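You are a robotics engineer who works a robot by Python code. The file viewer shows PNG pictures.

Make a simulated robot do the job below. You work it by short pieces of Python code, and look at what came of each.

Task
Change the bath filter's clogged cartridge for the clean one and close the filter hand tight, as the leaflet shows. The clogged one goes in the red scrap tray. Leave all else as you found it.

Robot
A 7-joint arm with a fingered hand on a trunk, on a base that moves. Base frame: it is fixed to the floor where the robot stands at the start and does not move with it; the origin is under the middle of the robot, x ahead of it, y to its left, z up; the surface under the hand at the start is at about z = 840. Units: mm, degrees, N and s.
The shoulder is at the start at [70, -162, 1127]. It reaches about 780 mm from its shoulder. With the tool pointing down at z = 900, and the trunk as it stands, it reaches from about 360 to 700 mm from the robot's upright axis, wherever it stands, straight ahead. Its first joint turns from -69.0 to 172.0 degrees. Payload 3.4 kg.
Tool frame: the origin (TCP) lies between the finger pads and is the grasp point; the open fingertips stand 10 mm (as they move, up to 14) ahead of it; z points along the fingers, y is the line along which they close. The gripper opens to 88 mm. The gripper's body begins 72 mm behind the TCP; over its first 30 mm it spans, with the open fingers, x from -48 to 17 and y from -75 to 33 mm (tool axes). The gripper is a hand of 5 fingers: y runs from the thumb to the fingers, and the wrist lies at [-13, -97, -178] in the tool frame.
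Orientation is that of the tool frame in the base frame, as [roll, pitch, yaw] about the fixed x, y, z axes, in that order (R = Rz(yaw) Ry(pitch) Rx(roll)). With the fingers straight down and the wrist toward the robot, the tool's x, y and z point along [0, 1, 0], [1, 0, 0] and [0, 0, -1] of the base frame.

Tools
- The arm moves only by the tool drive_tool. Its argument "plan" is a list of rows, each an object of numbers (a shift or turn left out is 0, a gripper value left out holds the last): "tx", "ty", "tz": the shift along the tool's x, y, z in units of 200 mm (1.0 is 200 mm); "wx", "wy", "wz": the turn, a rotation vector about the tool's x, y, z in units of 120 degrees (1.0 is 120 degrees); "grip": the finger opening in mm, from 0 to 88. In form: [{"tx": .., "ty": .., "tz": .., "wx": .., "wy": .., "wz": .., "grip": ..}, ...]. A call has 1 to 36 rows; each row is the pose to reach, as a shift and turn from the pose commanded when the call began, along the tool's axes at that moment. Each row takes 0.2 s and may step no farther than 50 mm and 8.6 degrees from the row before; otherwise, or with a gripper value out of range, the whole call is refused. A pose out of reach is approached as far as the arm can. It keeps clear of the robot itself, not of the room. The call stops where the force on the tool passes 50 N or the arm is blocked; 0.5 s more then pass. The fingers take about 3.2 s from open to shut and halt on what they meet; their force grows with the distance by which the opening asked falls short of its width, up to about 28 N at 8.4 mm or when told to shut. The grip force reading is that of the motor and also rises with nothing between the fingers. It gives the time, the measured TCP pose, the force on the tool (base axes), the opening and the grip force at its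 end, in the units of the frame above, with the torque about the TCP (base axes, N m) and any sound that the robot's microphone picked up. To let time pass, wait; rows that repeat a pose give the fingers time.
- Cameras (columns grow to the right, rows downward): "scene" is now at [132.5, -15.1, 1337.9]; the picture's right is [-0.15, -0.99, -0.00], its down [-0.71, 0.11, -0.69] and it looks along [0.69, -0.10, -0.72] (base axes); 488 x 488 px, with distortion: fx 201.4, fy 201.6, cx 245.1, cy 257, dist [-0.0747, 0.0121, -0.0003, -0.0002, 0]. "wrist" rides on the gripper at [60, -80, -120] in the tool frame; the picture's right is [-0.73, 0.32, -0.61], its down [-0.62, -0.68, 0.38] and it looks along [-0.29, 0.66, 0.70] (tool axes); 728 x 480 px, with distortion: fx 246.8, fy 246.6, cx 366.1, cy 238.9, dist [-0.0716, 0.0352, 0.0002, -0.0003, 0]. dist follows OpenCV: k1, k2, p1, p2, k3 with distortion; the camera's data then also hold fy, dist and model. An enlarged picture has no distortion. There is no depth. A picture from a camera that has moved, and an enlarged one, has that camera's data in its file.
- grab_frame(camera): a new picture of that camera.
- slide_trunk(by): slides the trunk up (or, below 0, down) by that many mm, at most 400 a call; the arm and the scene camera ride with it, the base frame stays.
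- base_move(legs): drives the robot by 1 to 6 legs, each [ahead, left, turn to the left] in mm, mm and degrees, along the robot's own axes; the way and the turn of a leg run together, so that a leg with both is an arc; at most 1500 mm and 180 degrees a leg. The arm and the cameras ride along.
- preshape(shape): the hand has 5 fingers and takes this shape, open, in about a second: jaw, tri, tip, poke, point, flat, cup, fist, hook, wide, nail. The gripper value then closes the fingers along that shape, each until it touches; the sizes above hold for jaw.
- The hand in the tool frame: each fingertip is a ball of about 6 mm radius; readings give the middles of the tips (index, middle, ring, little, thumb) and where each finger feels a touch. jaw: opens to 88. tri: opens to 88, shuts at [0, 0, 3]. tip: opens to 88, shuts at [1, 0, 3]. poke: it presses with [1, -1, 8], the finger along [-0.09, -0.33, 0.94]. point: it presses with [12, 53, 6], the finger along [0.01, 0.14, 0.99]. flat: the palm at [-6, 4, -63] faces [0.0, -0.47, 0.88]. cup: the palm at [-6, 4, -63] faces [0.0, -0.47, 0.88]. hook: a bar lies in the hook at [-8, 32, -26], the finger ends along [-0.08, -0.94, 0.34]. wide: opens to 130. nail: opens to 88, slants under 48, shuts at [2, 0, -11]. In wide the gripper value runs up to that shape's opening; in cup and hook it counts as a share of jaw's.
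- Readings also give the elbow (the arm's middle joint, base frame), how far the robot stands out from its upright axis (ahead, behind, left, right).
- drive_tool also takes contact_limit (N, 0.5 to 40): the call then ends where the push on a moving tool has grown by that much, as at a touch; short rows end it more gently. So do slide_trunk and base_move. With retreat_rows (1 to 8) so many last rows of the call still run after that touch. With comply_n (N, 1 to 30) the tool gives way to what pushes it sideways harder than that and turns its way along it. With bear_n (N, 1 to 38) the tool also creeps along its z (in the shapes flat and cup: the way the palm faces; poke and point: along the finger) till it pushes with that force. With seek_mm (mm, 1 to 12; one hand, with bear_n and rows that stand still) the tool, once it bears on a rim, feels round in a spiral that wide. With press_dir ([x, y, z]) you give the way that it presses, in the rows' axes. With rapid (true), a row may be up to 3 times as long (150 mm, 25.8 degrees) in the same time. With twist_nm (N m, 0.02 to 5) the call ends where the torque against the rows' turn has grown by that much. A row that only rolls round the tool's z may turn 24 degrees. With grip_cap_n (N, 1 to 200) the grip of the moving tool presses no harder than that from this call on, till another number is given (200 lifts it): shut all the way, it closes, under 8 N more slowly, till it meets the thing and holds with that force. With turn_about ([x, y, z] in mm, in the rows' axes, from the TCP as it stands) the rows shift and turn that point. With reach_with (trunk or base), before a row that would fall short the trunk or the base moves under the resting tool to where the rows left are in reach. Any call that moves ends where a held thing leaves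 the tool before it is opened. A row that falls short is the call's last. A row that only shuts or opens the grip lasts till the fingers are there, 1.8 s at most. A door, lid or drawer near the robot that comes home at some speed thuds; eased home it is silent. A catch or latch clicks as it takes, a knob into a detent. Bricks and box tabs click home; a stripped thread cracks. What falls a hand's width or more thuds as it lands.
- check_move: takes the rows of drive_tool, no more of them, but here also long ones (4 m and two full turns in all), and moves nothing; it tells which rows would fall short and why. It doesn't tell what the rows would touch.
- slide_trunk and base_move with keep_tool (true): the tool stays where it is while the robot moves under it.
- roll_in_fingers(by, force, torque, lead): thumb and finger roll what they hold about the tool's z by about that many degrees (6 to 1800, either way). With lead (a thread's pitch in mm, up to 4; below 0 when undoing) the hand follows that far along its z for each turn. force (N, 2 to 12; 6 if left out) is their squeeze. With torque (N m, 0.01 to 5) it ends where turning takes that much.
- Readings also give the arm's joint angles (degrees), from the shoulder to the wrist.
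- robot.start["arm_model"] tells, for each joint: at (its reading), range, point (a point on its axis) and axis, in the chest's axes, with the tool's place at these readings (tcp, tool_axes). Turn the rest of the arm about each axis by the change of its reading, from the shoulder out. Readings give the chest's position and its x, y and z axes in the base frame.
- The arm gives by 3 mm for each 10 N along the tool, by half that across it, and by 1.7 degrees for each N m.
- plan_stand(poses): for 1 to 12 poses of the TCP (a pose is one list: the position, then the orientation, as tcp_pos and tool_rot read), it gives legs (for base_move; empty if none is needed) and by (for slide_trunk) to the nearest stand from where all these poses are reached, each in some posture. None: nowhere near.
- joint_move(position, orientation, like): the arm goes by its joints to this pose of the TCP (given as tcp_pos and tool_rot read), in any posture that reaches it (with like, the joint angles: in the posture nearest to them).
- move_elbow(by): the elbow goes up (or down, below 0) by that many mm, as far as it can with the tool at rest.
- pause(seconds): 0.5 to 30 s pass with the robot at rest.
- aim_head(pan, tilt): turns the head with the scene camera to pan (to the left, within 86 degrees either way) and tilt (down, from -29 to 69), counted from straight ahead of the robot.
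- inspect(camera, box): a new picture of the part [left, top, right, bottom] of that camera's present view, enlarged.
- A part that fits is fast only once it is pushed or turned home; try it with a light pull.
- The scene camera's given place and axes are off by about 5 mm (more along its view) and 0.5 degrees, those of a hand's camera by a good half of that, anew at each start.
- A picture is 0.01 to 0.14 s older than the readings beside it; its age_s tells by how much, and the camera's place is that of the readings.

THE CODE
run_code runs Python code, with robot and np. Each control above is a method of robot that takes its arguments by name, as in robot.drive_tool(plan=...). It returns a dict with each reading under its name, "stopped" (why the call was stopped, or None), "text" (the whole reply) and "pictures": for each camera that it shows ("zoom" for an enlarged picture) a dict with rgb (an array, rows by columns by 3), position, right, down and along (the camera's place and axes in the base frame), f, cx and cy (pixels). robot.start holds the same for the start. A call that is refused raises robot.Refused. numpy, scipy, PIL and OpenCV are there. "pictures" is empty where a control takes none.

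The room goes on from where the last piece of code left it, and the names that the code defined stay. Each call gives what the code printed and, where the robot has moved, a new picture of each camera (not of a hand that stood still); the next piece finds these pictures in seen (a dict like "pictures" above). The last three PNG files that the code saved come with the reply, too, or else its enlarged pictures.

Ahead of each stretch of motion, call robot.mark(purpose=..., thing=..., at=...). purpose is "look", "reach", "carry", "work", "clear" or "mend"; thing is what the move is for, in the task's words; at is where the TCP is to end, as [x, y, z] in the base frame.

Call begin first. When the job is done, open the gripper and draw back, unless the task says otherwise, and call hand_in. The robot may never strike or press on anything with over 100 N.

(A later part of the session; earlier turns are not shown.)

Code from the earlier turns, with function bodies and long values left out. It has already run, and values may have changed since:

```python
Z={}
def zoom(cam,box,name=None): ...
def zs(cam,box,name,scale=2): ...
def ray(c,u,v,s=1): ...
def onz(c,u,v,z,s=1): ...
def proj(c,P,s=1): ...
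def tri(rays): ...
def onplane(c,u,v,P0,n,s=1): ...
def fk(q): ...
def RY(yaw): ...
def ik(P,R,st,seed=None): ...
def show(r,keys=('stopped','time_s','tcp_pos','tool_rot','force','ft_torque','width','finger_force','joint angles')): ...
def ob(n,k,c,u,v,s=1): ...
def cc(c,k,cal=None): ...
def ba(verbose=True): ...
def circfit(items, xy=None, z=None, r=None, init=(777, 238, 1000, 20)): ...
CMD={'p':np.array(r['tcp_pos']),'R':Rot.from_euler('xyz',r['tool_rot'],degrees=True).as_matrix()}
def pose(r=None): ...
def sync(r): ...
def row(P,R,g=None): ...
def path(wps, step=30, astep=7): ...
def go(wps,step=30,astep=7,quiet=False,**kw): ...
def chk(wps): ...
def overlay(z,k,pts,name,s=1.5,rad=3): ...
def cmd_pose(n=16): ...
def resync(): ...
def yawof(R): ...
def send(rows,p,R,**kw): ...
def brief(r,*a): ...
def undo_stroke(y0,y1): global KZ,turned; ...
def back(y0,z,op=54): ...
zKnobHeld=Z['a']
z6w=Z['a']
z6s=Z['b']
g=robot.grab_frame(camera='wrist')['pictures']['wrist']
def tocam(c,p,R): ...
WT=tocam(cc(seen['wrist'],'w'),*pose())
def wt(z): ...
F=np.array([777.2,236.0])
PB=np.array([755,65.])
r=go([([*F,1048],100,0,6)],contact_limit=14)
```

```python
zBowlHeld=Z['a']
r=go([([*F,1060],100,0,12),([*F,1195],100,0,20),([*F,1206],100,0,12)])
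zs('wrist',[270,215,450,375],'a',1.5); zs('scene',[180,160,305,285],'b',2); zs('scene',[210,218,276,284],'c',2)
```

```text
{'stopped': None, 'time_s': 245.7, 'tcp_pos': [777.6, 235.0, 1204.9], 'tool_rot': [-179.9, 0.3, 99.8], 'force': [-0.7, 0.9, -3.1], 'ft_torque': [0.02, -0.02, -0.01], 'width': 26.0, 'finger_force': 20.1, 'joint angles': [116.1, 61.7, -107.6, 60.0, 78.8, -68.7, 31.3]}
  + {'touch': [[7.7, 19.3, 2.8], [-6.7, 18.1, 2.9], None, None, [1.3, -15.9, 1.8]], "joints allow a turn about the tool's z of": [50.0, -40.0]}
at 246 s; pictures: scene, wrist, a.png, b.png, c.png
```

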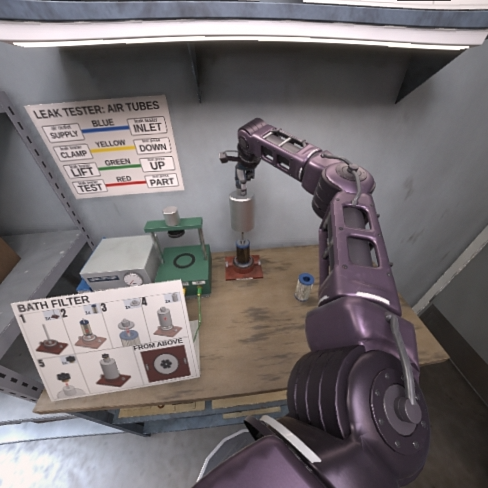

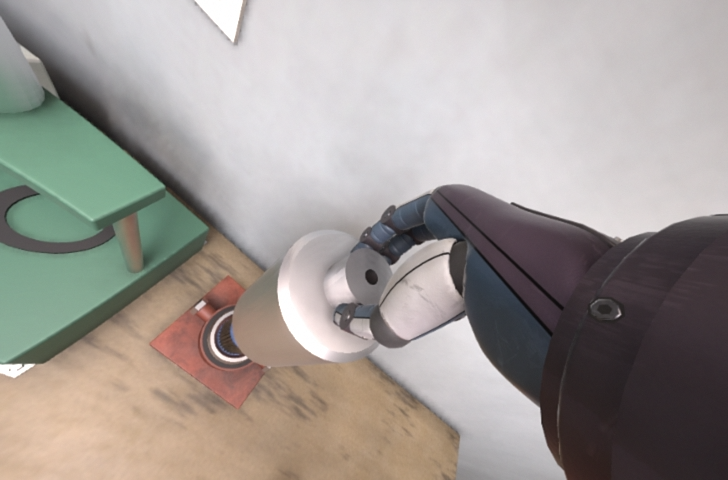

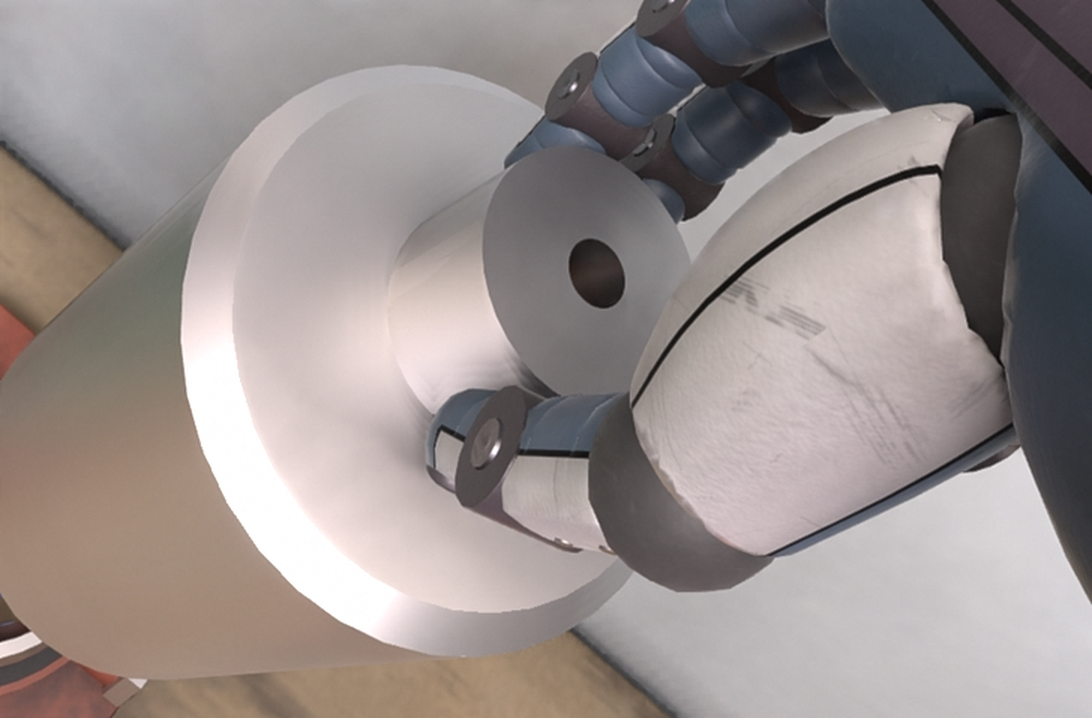

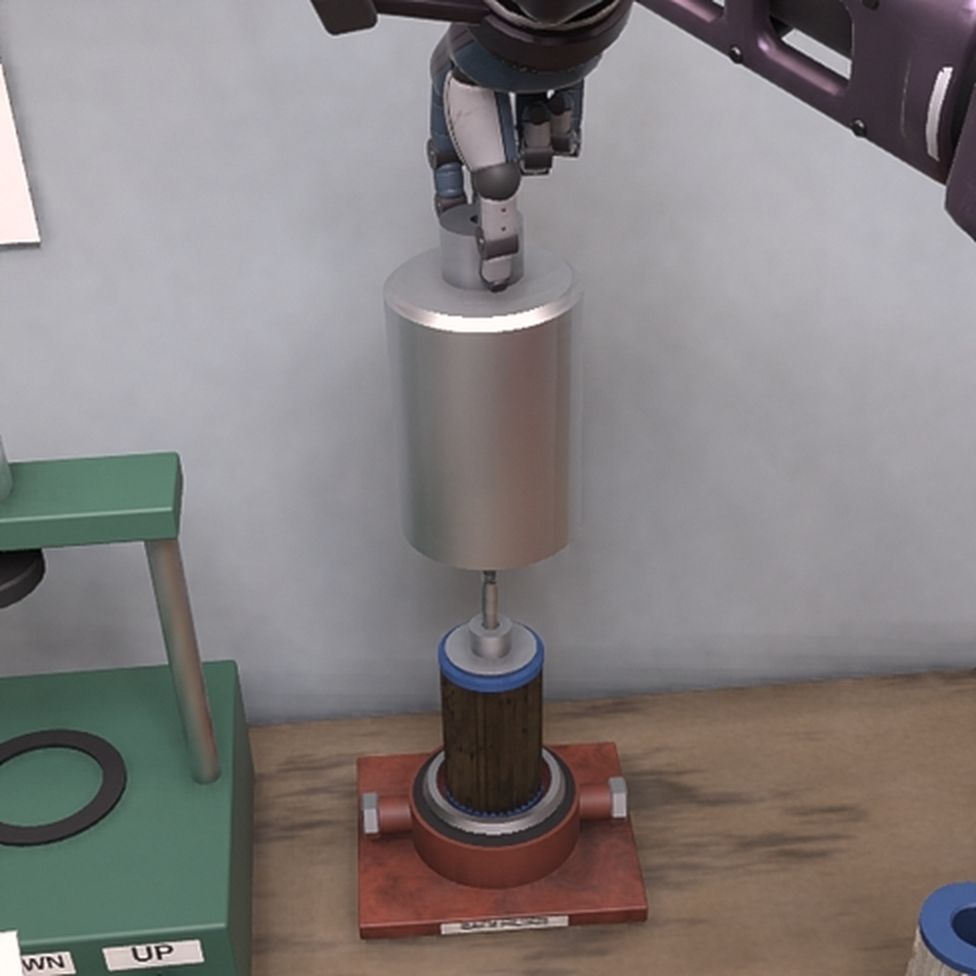

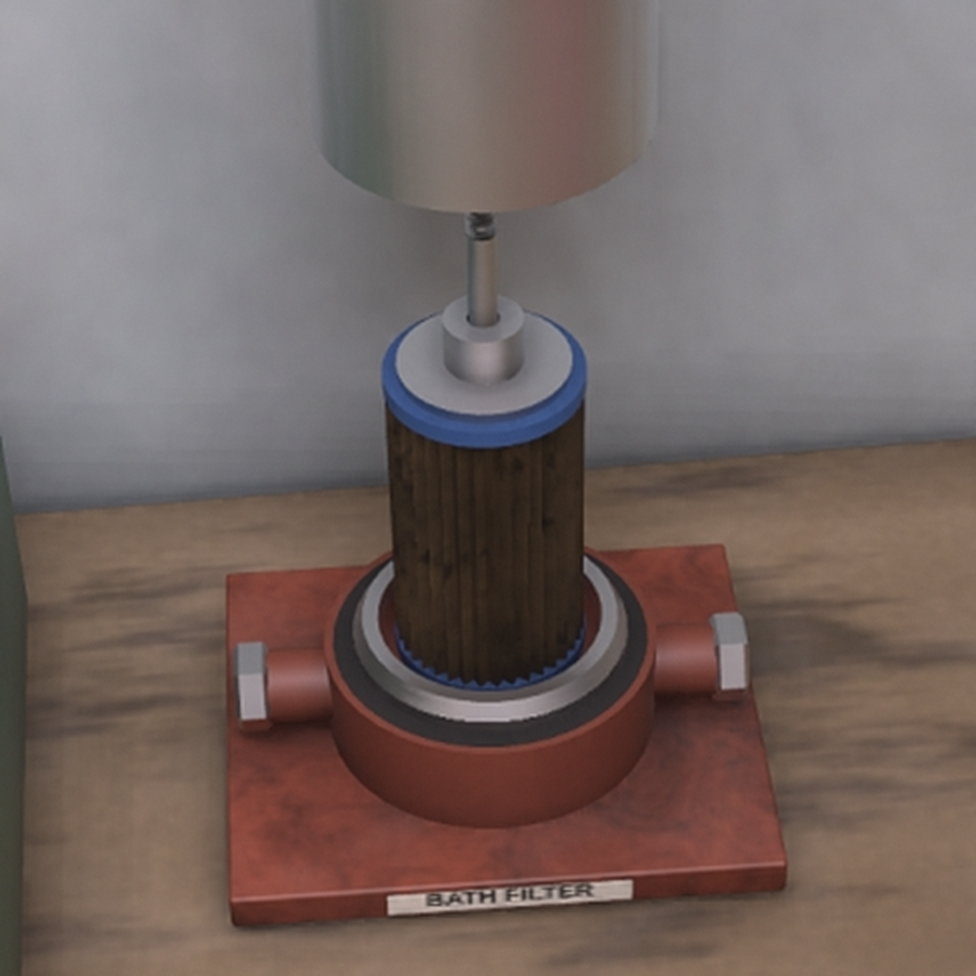

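```python
z7s=Z['c']; zBowlTop=Z['b']; c=cc(z7s,'s')
print('bowl bottom',circfit([(c,[(317,140),(380,193),(487,212),(600,189),(657,130)],2)],xy=F,init=(0,0,1067,44)))
print('hub top',circfit([(c,[(442,317),(483,340),(524,316),(483,294)],2)],xy=F,init=(0,0,1000,11)))
print('hub bottom',circfit([(c,[(444,358),(484,382),(524,358)],2)],xy=F,init=(0,0,990,11)))
print('plate top',circfit([(c,[(397,360),(485,415),(572,357)],2)],xy=F,init=(0,0,990,24)))
print('cart top',circfit([(c,[(382,370),(485,433),(587,367)],2)],xy=F,init=(0,0,985,28)))
r=go([([775,215,1206],99,0,12),([768,150,1203],96,0,25),([760,100,1180],93,0,28),([756,72,1135],91,0,28),([*PB,1080],90,0,28),([*PB,1005],90,0,25),([*PB,990],90,0,8)])
r=go([([*PB,970],90,0,3)],contact_limit=4)
zs('wrist',[270,215,450,375],'a',1.5);
```

```text
bowl bottom (array([ 777.2 ,  236.  , 1068.6 ,   44.29]), array([-1.86, -1.23, -0.06,  1.64,  1.52]))
hub top (array([ 777.2 ,  236.  , 1003.46,   10.62]), array([ 0.48, -0.4 ,  0.33, -0.41]))
hub bottom (array([777.2 , 236.  , 989.76,  10.89]), array([ 0.03,  0.  , -0.03]))
plate top (array([777.2 , 236.  , 988.81,  23.84]), array([-0.1, -0. ,  0.1]))
cart top (array([777.2 , 236.  , 986.  ,  27.96]), array([-0.04, -0.  ,  0.04]))
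{'stopped': None, 'time_s': 249.3, 'tcp_pos': [757.3, 64.2, 990.1], 'tool_rot': [-179.9, -0.1, 90.3], 'force': [-0.6, -0.1, -3.4], 'ft_torque': [0.01, 0.04, 0.02], 'width': 26.0, 'finger_force': 19.8, 'joint angles': [93.5, 83.7, -115.5, 69.2, 73.3, -38.3, 41.6]}
  + {'touch': [[5.5, 19.3, 2.4], [-7.1, 18.0, 3.3], None, None, [0.7, -16.6, 1.8]], "joints allow a turn about the tool's z of": [80.0, -10.0]}
{'stopped': "stopped in row 7: the force on the tool changed by as much as was asked; the commanded pose now lies on the row's line, as far along as the tool got", 'time_s': 251.2, 'tcp_pos': [756.4, 63.9, 979.2], 'tool_rot': [-179.9, -0.1, 90.3], 'force': [-0.9, 0.1, -1.7], 'ft_torque': [0.03, -0.01, -0.01], 'width': 26.1, 'finger_force': 19.8, 'joint angles': [91.3, 82.9, -115.9, 68.4, 73.4, -36.0, 42.8]}
  + {'touch': [[5.7, 18.7, 3.3], [-6.6, 18.3, 2.9], None, None, [-0.1, -16.3, 1.9]], "joints allow a turn about the tool's z of": [80.0, -10.0], 'stopped in row 7': "the force on the tool changed by as much as was asked; the commanded pose now lies on the row's line, as far along as the tool got"}
at 251 s; pictures: scene, wrist, a.png
```

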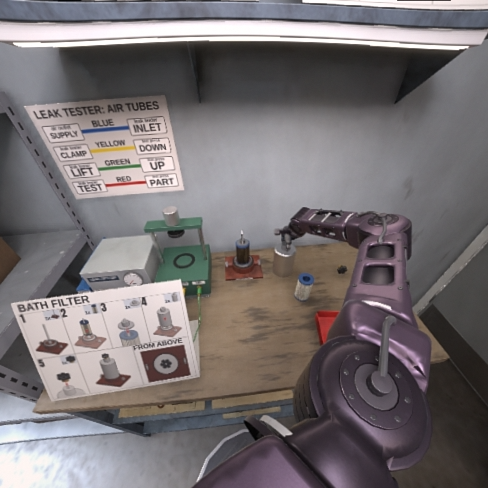

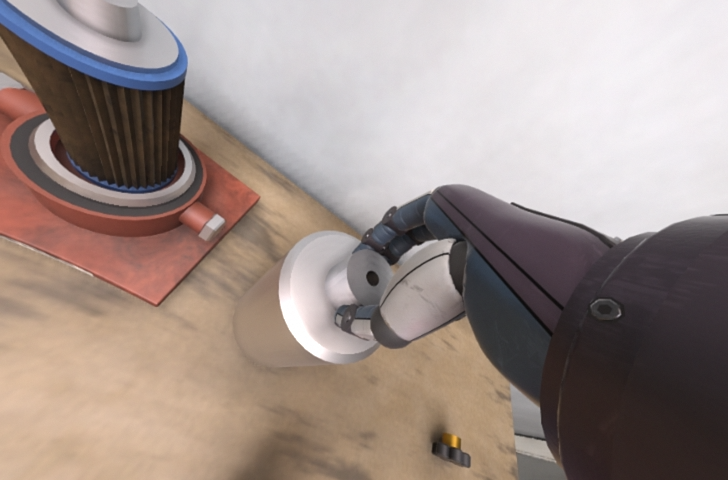

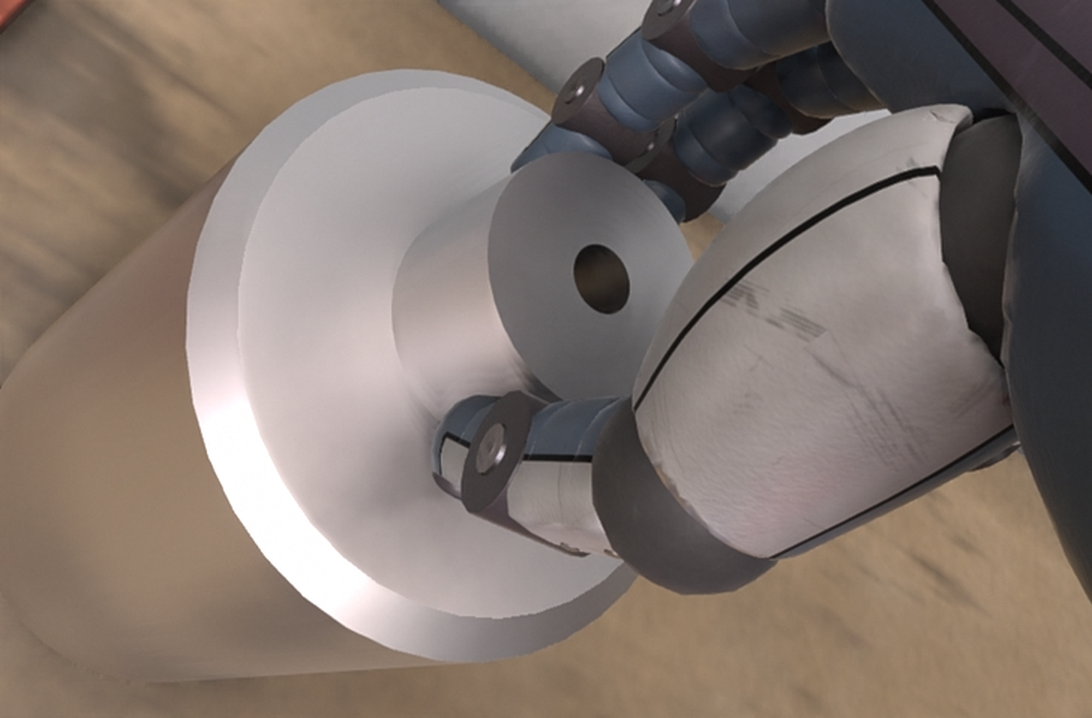

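```python
zkw=zs('wrist',[400,412,502,479],'kw',1.5); zks=zs('scene',[322,250,362,290],'ks',2); zts=zs('scene',[285,260,385,360],'ts',2)
resync(); BOWL_AT=CMD['p'].copy(); print(BOWL_AT)
robot.mark(purpose='clear',thing='bowl of the bath filter',at=[*PB,1030])
r=go([(CMD['p'],None,46)],quiet=True); print(r['width'])
robot.mark(purpose='reach',thing='pressure plate of the bath filter',at=[*F,1001])
r=go([([*PB,1010],90,46,16),([757,85,1055],92,46),([765,140,1080],95,44),([774,210,1082],99,42),([*F,1072],100,40,14),([*F,1030],100,40,14)])
zs('wrist',[250,230,430,390],'a',1.5);
```

```text
[755.61  65.08 977.32]
46.4
{'stopped': None, 'time_s': 256.3, 'tcp_pos': [777.6, 236.9, 1029.3], 'tool_rot': [-179.8, 0.3, 99.9], 'force': [-0.7, 0.6, 1.1], 'ft_torque': [0.02, -0.01, 0.04], 'width': 40.3, 'finger_force': 0.0, 'joint angles': [93.8, 64.5, -109.1, 64.7, 72.7, -47.1, 44.0]}
  + {"joints allow a turn about the tool's z of": [70.0, -50.0]}
at 256 s; pictures: scene, wrist, ks.png, ts.png, a.png
```

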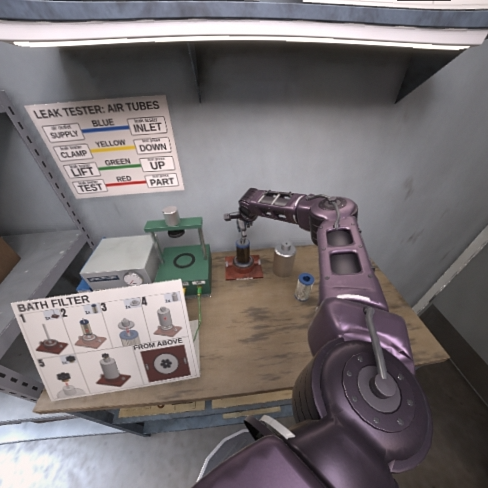

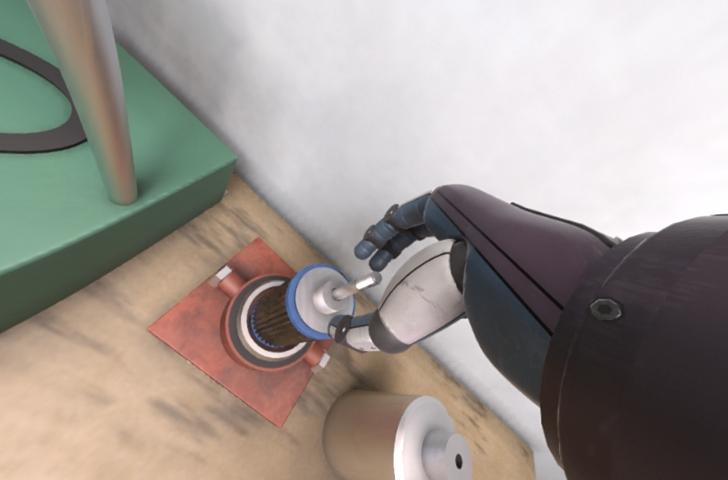

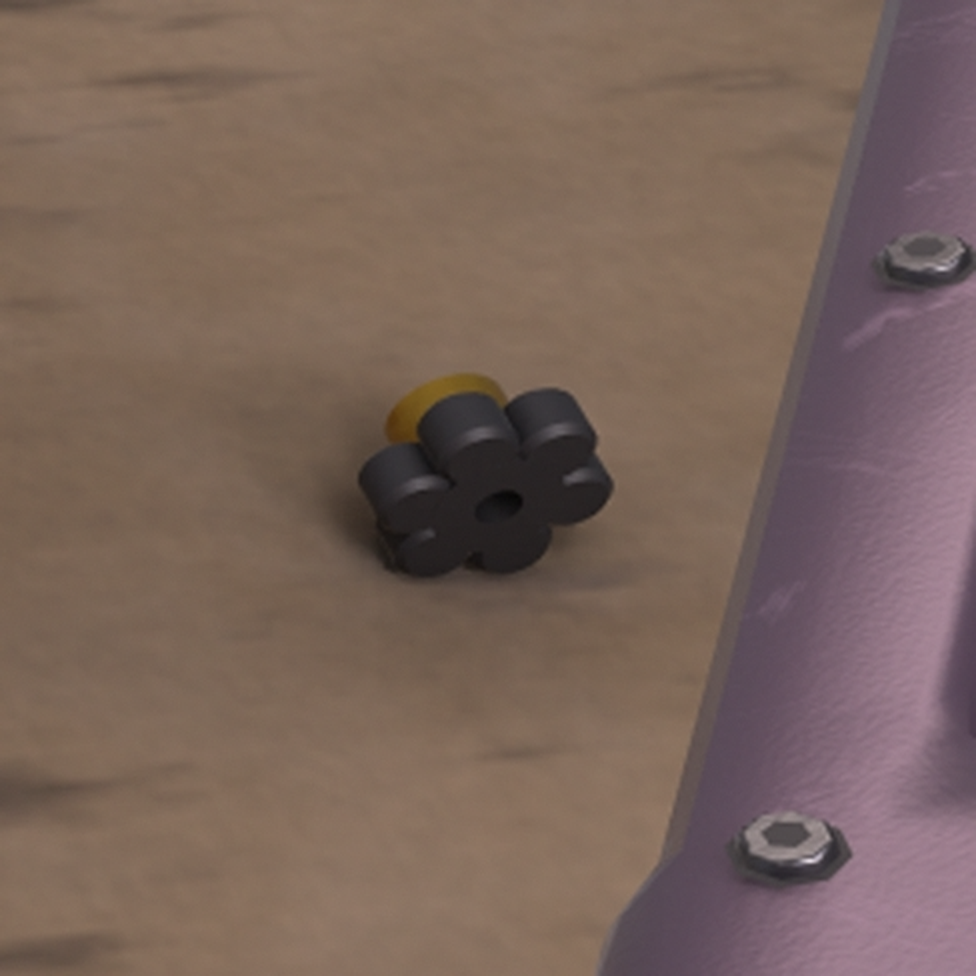

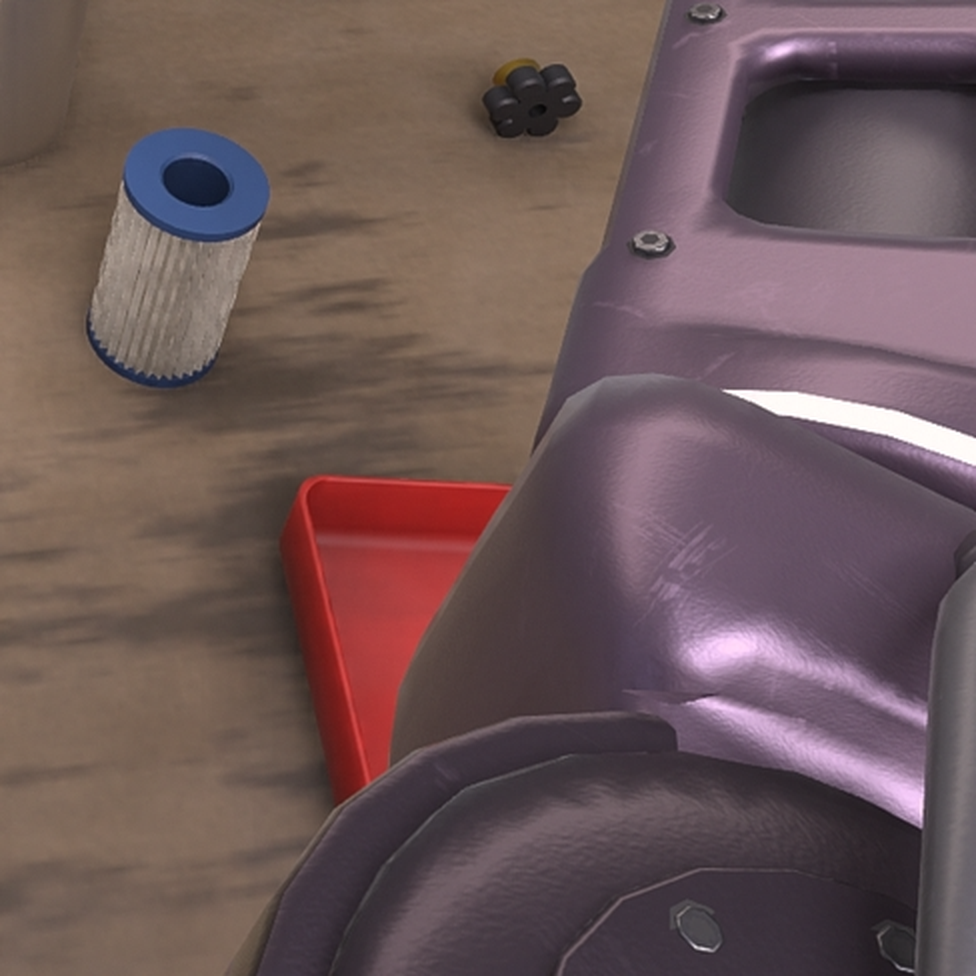

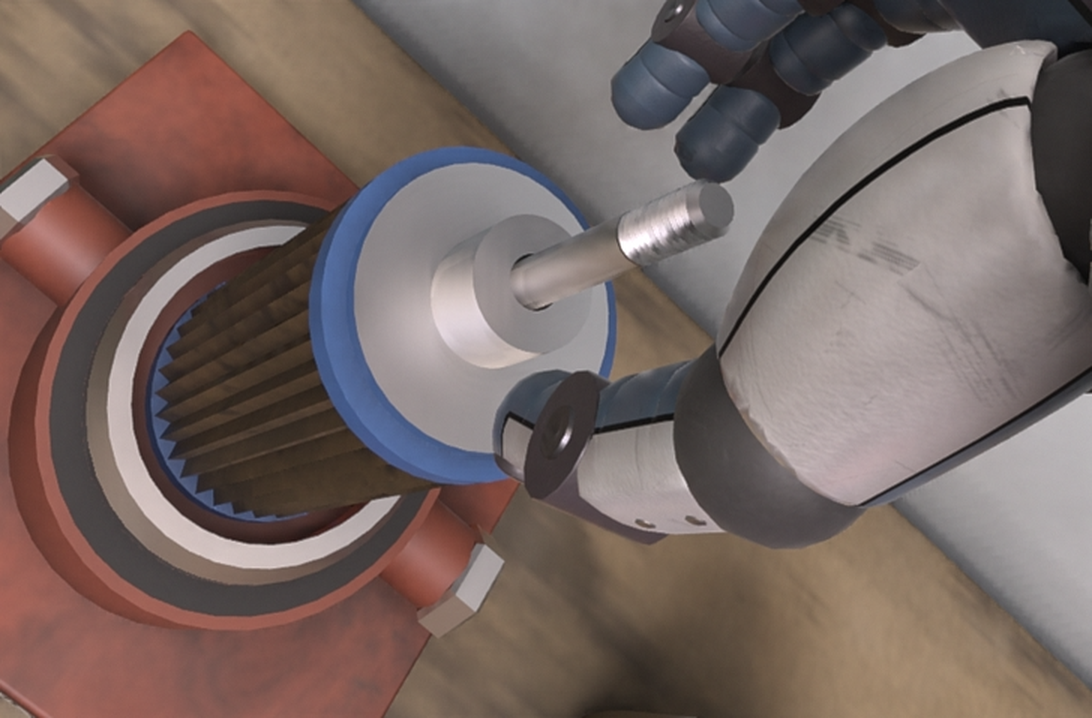

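```python
z8w=Z['a']; c=wt(z8w)
pl=circfit([(c,[(355,280),(390,200),(470,162),(540,186),(608,320),(385,385),(450,443)],1.5)],r=24,init=(0,0,40,24)); print('plate',pl)
print('hub top',circfit([(c,[(474,270),(490,227),(527,215),(590,305),(545,355),(495,332)],1.5)],xy=pl[0][:2],init=(0,0,26,11)))
print('rod top',[onz(c,715,206,zz,1.5) for zz in (-18,-19,-20)])
r=go([([*F,1002],100,36,7)],contact_limit=4)
r=go([(CMD['p'],None,0)],grip_cap_n=8); print(r['fingertips'])
zs('wrist',[270,215,450,375],'a',1.5); zs('scene',[210,200,276,266],'b',2)
```

```text
plate (array([ 0.04,  0.43, 41.85, 24.  ]), array([ 0.22,  0.04,  0.15, -0.29,  0.12, -0.43,  0.18]))
hub top (array([ 0.04,  0.43, 28.02, 11.13]), array([-0.35,  0.02, -0.43,  0.06,  0.66,  0.03]))
rod top [array([  0.14,  -0.66, -18.  ]), array([  0.72,  -1.45, -19.  ]), array([  1.3 ,  -2.23, -20.  ])]
{'stopped': None, 'time_s': 258.0, 'tcp_pos': [777.4, 235.4, 1001.5], 'tool_rot': [-179.9, 0.2, 99.9], 'force': [-0.7, -0.3, -0.1], 'ft_torque': [0.0, 0.0, 0.02], 'width': 36.2, 'finger_force': 0.1, 'joint angles': [89.7, 63.5, -109.0, 62.9, 72.1, -43.3, 45.3]}
  + {"joints allow a turn about the tool's z of": [70.0, -50.0]}
{'stopped': None, 'time_s': 259.9, 'tcp_pos': [777.8, 235.3, 1001.3], 'tool_rot': [-179.9, 0.2, 99.9], 'force': [2.8, 0.3, -0.2], 'ft_torque': [0.03, -0.01, -0.02], 'width': 16.1, 'finger_force': 8.0, 'joint angles': [89.7, 63.5, -109.0, 63.0, 71.9, -43.3, 45.5]}
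  + {'mean force': [1.37, 0.15, 0.2], 'touch': [[6.2, 9.7, 4.0], [-4.8, 9.6, 3.1], None, None, [1.2, -10.6, 1.7]], "joints allow a turn about the tool's z of": [70.0, -50.0]}
[[8.5, 13.4, 4.4], [-6.8, 12.7, 2.4], [-20.8, -6.4, -51.3], [-29.3, -7.6, -55.6], [0.1, -15.5, 1.9]]
at 260 s; pictures: scene, wrist, a.png, b.png
```

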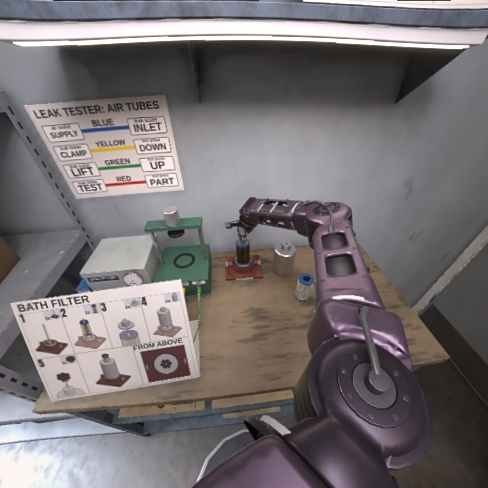

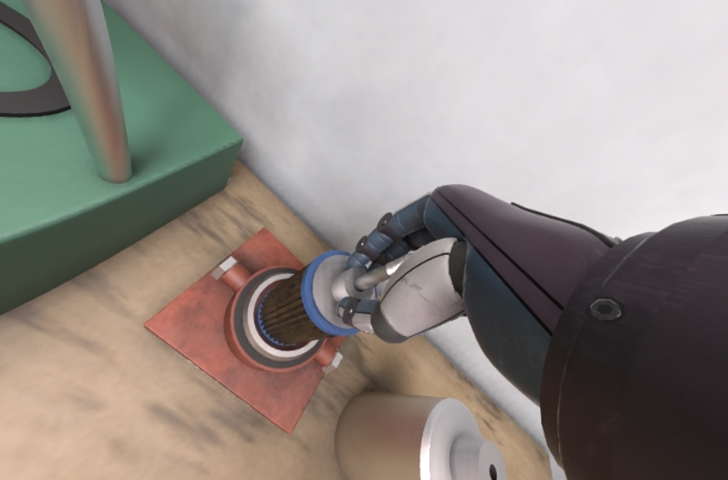

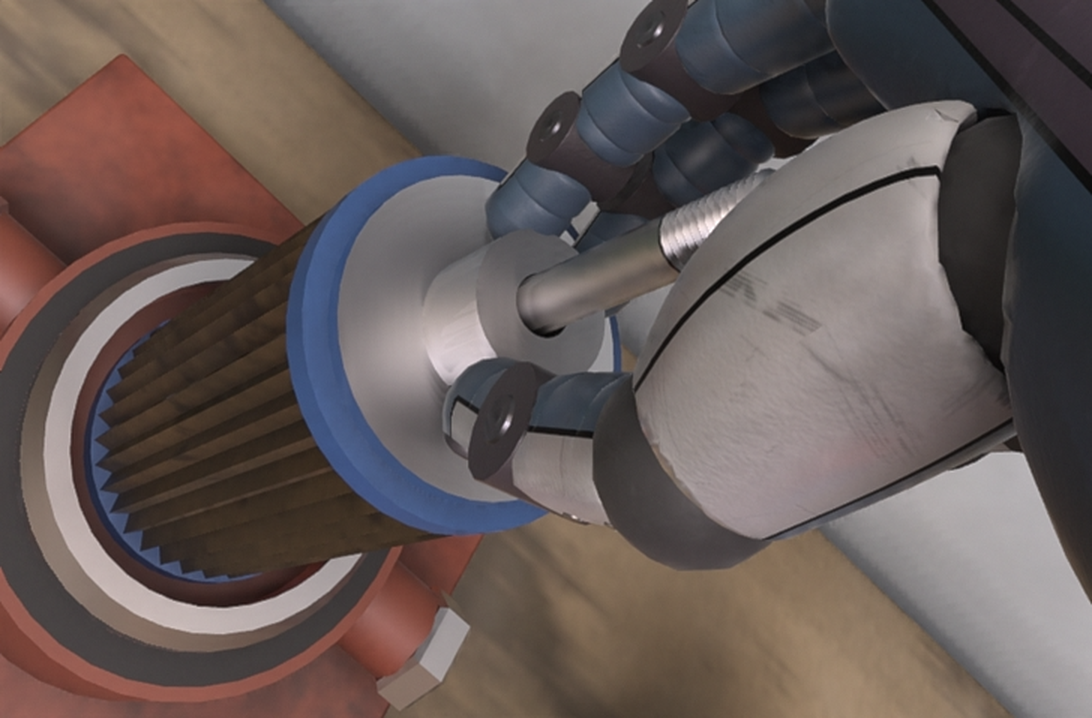

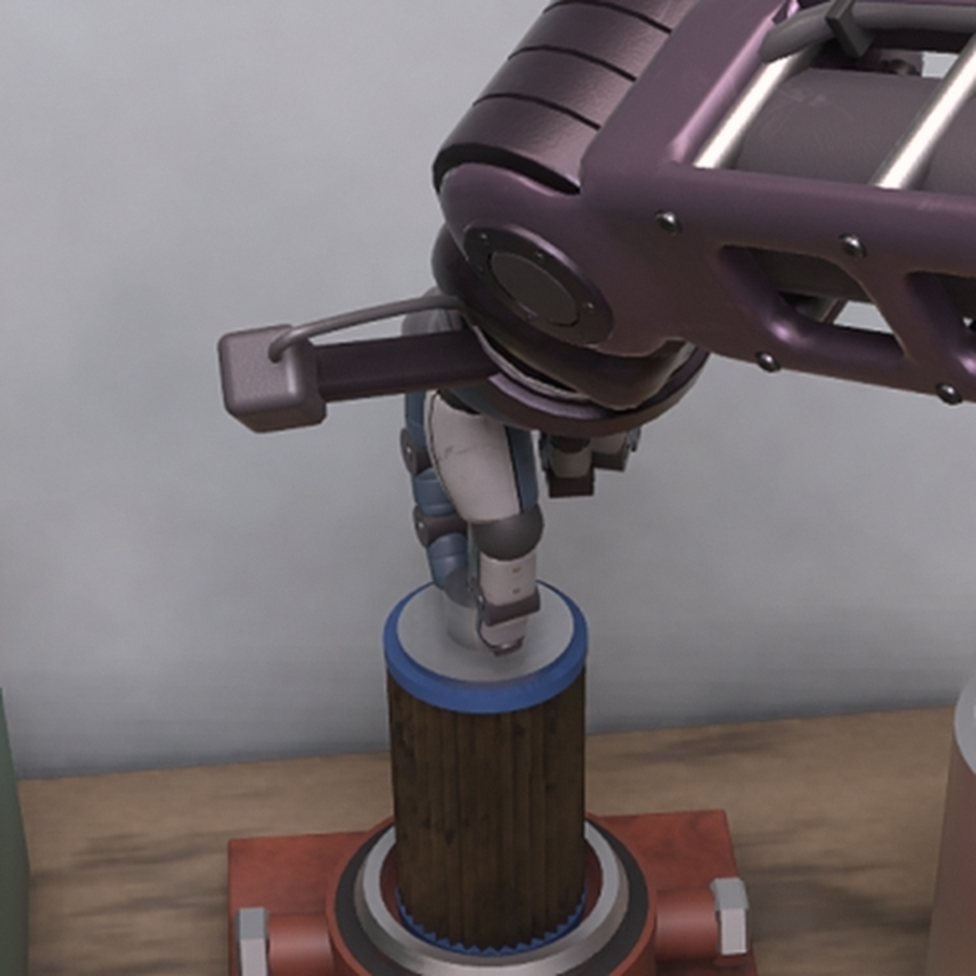

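```python
c=wt(Z['a'])
pl=circfit([(c,[(338,315),(375,212),(455,174),(500,181),(613,355),(365,415),(430,485),(480,501)],1.5)],r=24,init=(0,0,14,24)); print('plate',pl)
print('hub top',circfit([(c,[(476,290),(490,245),(527,229),(604,325),(565,372),(498,355)],1.5)],xy=pl[0][:2],init=(0,0,0,11)))
dz=float(np.clip(pl[0][2]-10.8,1,3.2)); print(dz)
r=go([(CMD['p'],None,27),([*F,1002-dz],None,27),([*F,1002-dz],None,0)]); print(r['fingertips'])
zPlateGrip=zs('wrist',[270,215,450,375],'a',1.5)
```

```text
plate (array([ 1.8 , -1.95, 11.09, 24.  ]), array([-0.07, -0.11,  0.05,  0.19, -0.2 , -0.14,  0.2 ,  0.09]))
hub top (array([ 1.8 , -1.95, -2.58, 10.69]), array([ 0.13,  0.41,  0.18,  0.28, -1.12,  0.12]))
1.0
{'stopped': None, 'time_s': 262.3, 'tcp_pos': [777.7, 234.8, 999.8], 'tool_rot': [-179.9, 0.2, 99.9], 'force': [0.3, -0.7, 0.4], 'ft_torque': [0.03, 0.01, -0.02], 'width': 15.2, 'finger_force': 6.0, 'joint angles': [89.5, 63.5, -109.0, 62.8, 72.1, -43.1, 45.4]}
  + {'touch': [[6.3, 11.5, 3.8], [-5.0, 8.5, 2.7], None, None, [0.8, -9.7, 2.2]], "joints allow a turn about the tool's z of": [70.0, -50.0]}
[[8.5, 13.4, 4.4], [-8.4, 13.4, 2.7], [-21.0, -6.0, -50.2], [-30.3, -7.4, -55.1], [-0.5, -14.2, 2.1]]
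at 262 s; pictures: scene, wrist, a.png
```

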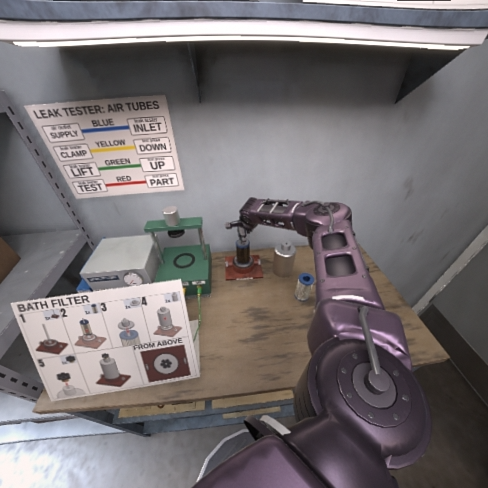

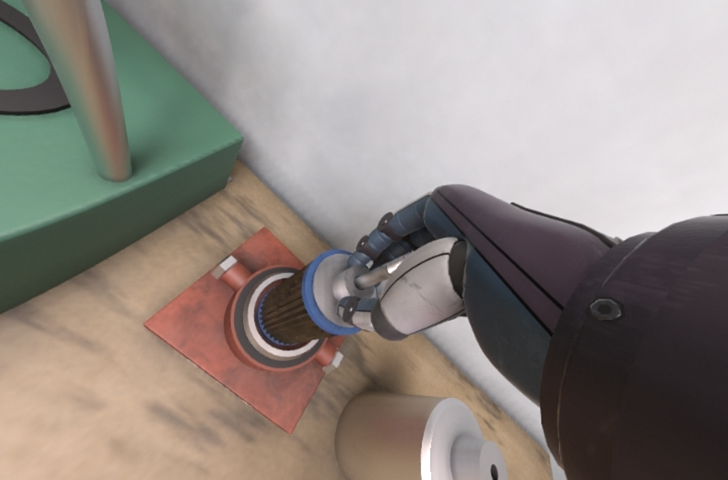

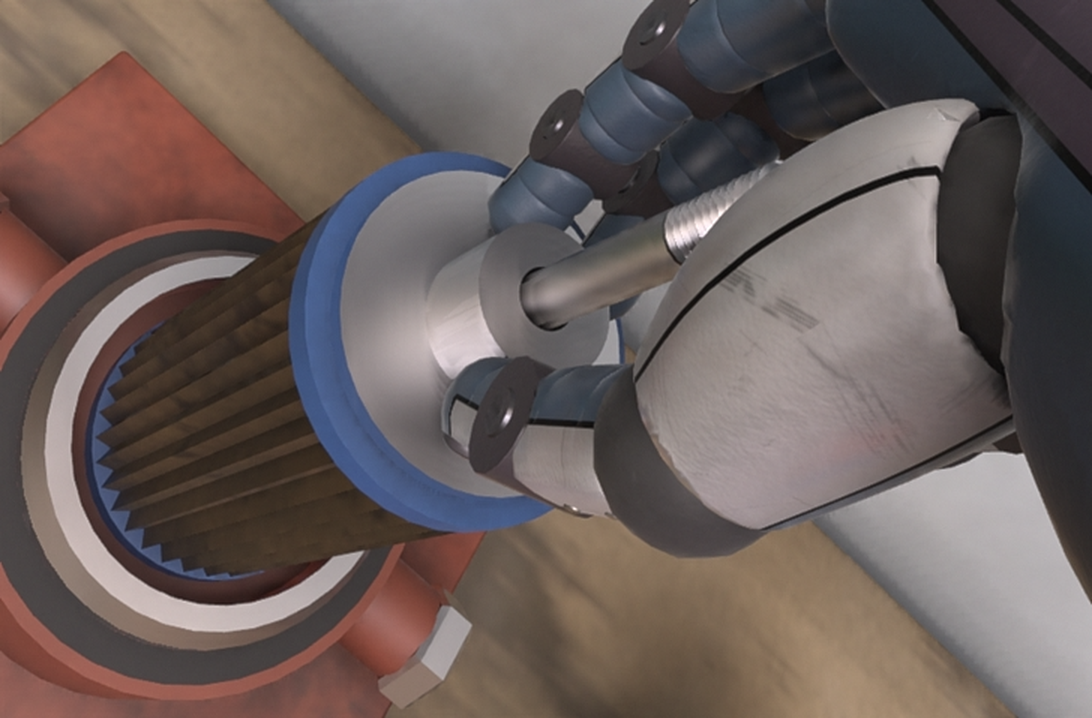

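```python
PW=np.array([630,215.])
robot.mark(purpose='carry',thing='pressure plate of the bath filter',at=[*PW,856])
r=go([([*F,1074],100,0,8)],contact_limit=5)
zPlateHeld=zs('wrist',[270,215,450,375],'a',1.5); zs('scene',[210,200,276,266],'b',2)
chk([([700,228,1070],100),([*PW,980],100),([*PW,855],100)])
```

```text
{'stopped': None, 'time_s': 265.7, 'tcp_pos': [776.6, 236.2, 1073.1], 'tool_rot': [-179.9, 0.2, 99.9], 'force': [-0.2, -0.5, 0.5], 'ft_torque': [-0.04, 0.01, 0.0], 'width': 12.4, 'finger_force': 8.1, 'joint angles': [99.2, 65.6, -107.5, 66.2, 73.4, -53.3, 41.2]}
  + {'touch': [[6.8, 10.8, 2.6], [-5.6, 9.7, 3.0], None, None, [-0.2, -9.6, 2.9]], "joints allow a turn about the tool's z of": [70.0, -50.0]}
every row is in reach
fingertips at the last pose, as now bent (base frame): [[643.0, 225.0, 852.0], [643.0, 209.0, 852.0], [630.0, 193.0, 910.0], [630.0, 183.0, 914.0], [616.0, 212.0, 852.0]]
at 266 s; pictures: scene, wrist, a.png, b.png
```

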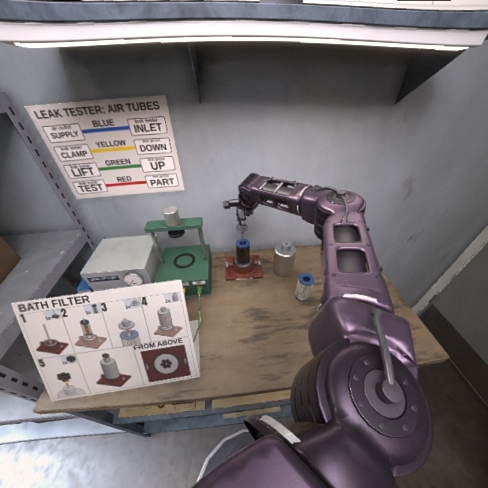

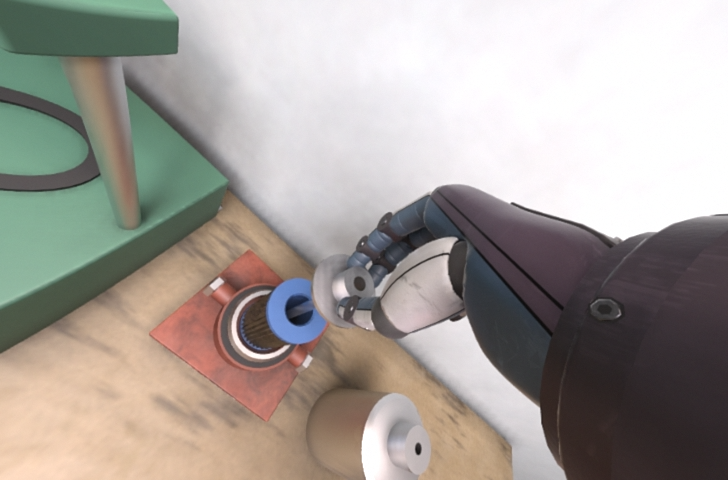

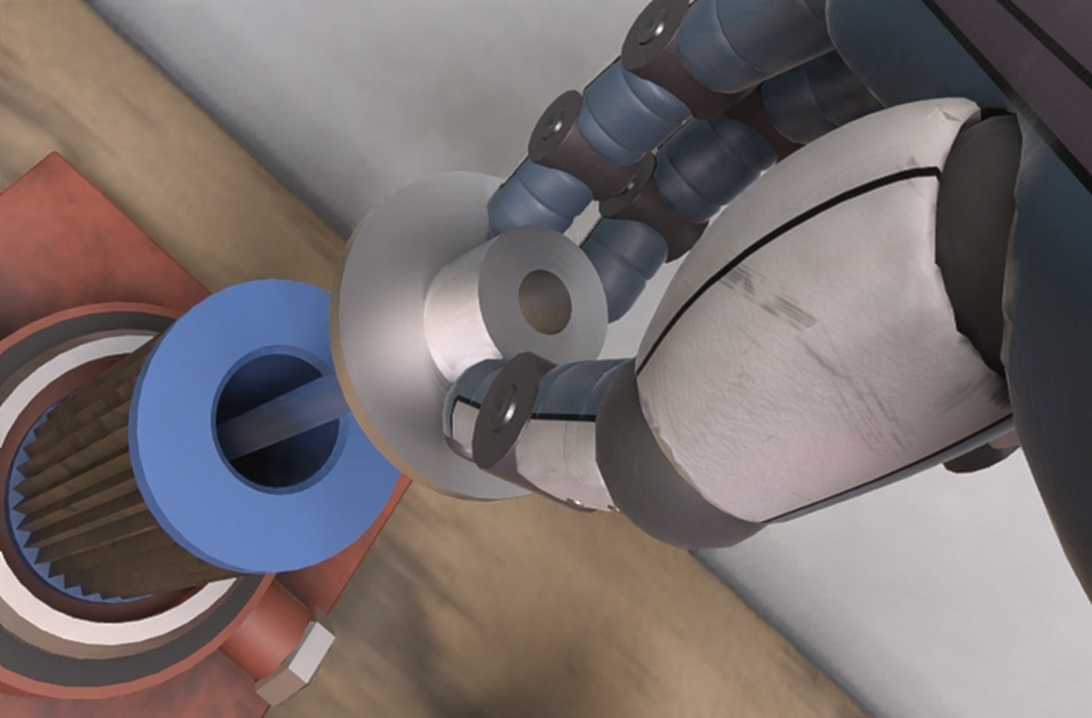

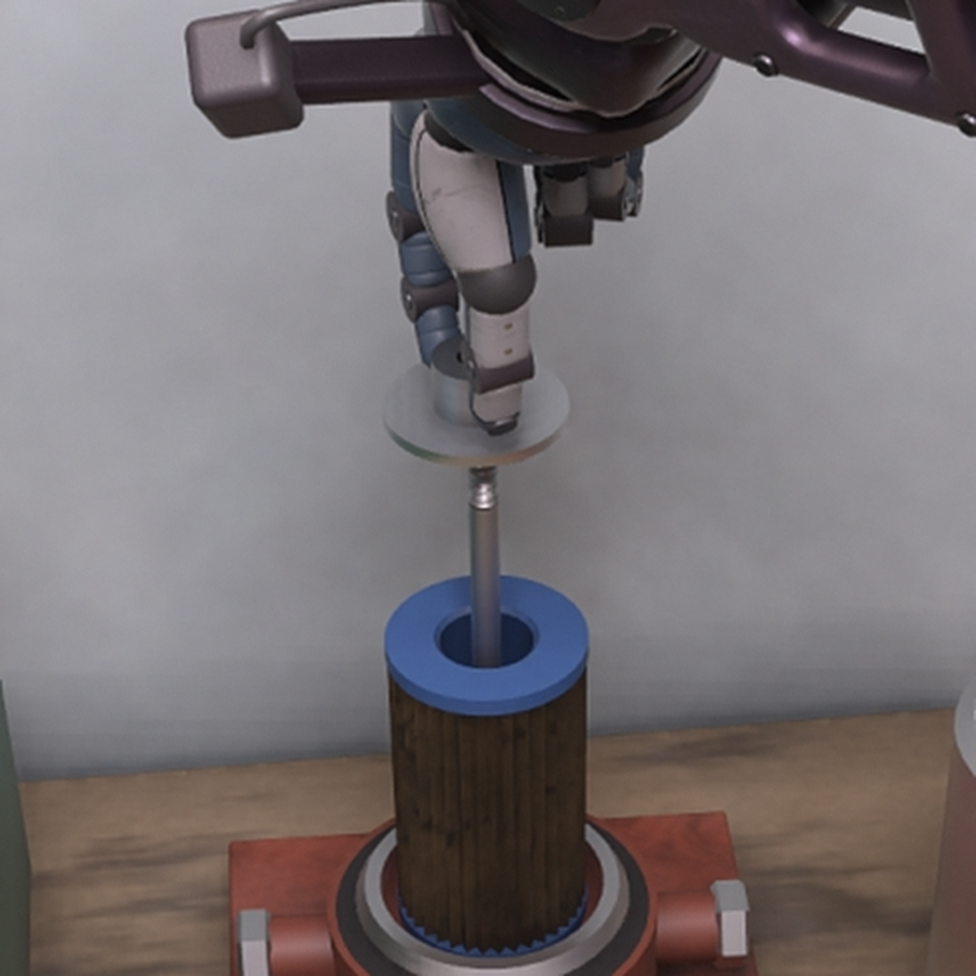

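```python
zPlateTopS=Z['b']
r=go([([755,233,1075],100,0,12),([700,226,1065],100,0,28),([655,219,1020],100,0,33),([633,216,950],100,0,37),([*PW,885],100,0,33),([*PW,866],100,0,10)])
r=go([([*PW,850],100,0,2.5)],contact_limit=2.5)
zs('wrist',[270,215,450,375],'a',1.5);
```

```text
{'stopped': None, 'time_s': 268.7, 'tcp_pos': [630.8, 214.7, 864.6], 'tool_rot': [-179.9, 0.2, 99.9], 'force': [1.0, 0.0, -0.6], 'ft_torque': [0.03, 0.01, -0.02], 'width': 12.4, 'finger_force': 8.4, 'joint angles': [76.8, 72.2, -120.8, 96.2, 26.1, -42.0, 100.7]}
  + {'touch': [[6.6, 10.7, 2.5], [-5.3, 9.2, 2.4], None, None, [0.9, -10.2, 2.3]], "joints allow a turn about the tool's z of": [120.0, -40.0]}
{'stopped': "stopped in row 5: the force on the tool changed by as much as was asked; the commanded pose now lies on the row's line, as far along as the tool got", 'time_s': 270.1, 'tcp_pos': [630.6, 215.4, 860.0], 'tool_rot': [180.0, 0.3, 99.9], 'force': [0.5, -0.3, 0.7], 'ft_torque': [-0.02, 0.0, 0.01], 'width': 12.5, 'finger_force': 7.5, 'joint angles': [75.8, 72.0, -120.4, 95.8, 25.1, -41.7, 101.6]}
  + {'touch': [[5.8, 10.9, 3.6], [-4.7, 8.8, 3.1], None, None, [0.3, -10.0, 2.5]], "joints allow a turn about the tool's z of": [120.0, -120.0], 'stopped in row 5': "the force on the tool changed by as much as was asked; the commanded pose now lies on the row's line, as far along as the tool got"}
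at 270 s; pictures: scene, wrist, a.png
```

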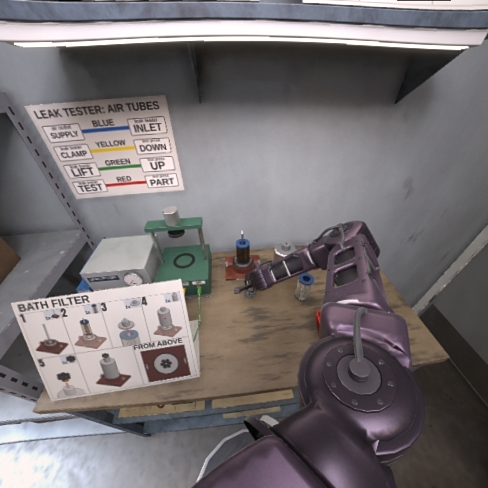

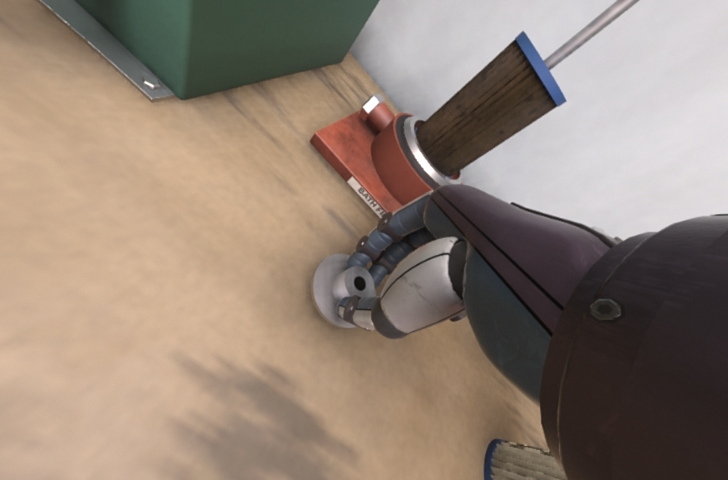

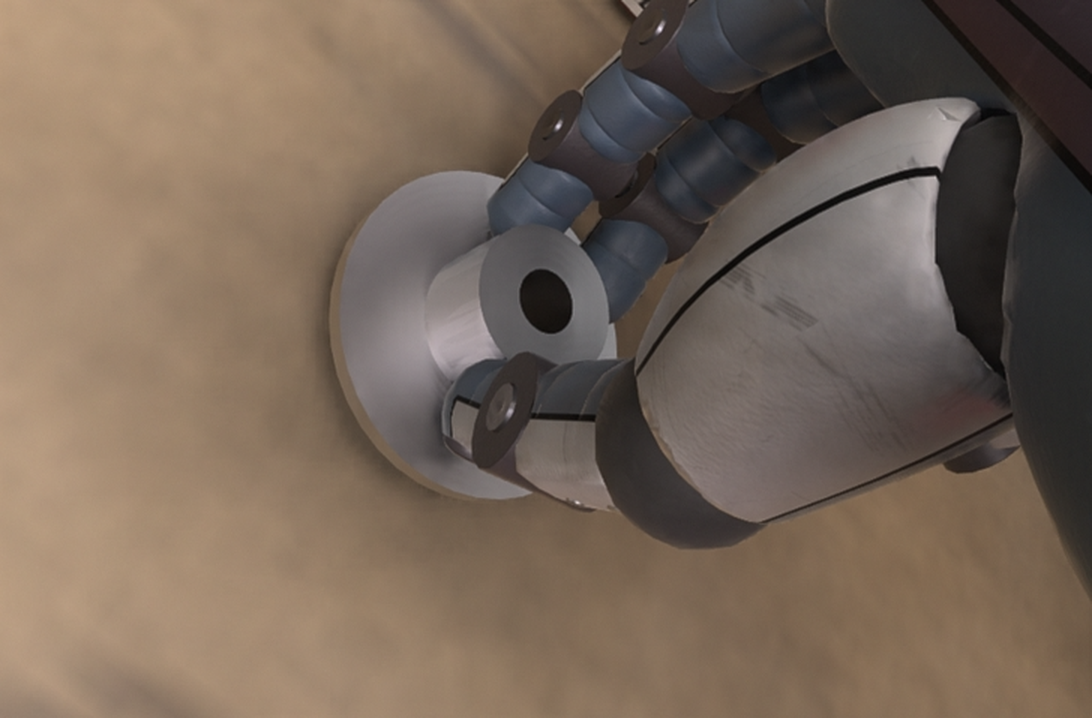

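```python
resync(); PLATE_AT=CMD['p'].copy(); print(PLATE_AT); zPlateSet=Z['a']
robot.mark(purpose='clear',thing='pressure plate of the bath filter',at=[*PW,890])
r=go([(CMD['p'],None,32)],quiet=True); zPlateFree=zs('wrist',[270,215,450,375],'c',1.5)
robot.mark(purpose='reach',thing='clogged cartridge',at=[*F,980])
r=go([([*PW,885],100,32,14),([636,217,960],100,45,38),([670,222,1045],100,60,40),([725,230,1080],100,70,35),([*F,1075],100,72,27),([*F,1000],100,72,22)])
r=go([([*F,979],100,72,4)],contact_limit=3); print(r['fingertips'])
zs('wrist',[270,215,450,375],'a',1.5); zs('scene',[210,200,276,266],'b',2)
```

```text
[630.62 214.83 860.87]
{'stopped': None, 'time_s': 275.2, 'tcp_pos': [778.8, 235.8, 1001.3], 'tool_rot': [-179.9, 0.0, 99.9], 'force': [-0.1, -0.3, -0.9], 'ft_torque': [-0.02, 0.01, -0.05], 'width': 73.0, 'finger_force': 0.0, 'joint angles': [91.2, 62.8, -111.4, 62.1, 73.8, -42.5, 44.8]}
  + {"joints allow a turn about the tool's z of": [60.0, -50.0]}
{'stopped': None, 'time_s': 277.0, 'tcp_pos': [777.3, 235.9, 980.1], 'tool_rot': [-179.9, 0.0, 99.9], 'force': [-0.4, 0.2, 0.0], 'ft_torque': [-0.01, -0.01, -0.01], 'width': 73.0, 'finger_force': 0.1, 'joint angles': [88.0, 62.3, -111.3, 61.3, 72.8, -39.8, 46.5]}
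  + {"joints allow a turn about the tool's z of": [60.0, -10.0]}
[[8.8, 42.3, 4.5], [-8.7, 42.2, 4.0], [-21.3, -6.5, -46.5], [-30.7, -7.1, -51.8], [0.2, -41.4, 2.3]]
at 277 s; pictures: scene, wrist, c.png, a.png, b.png
```

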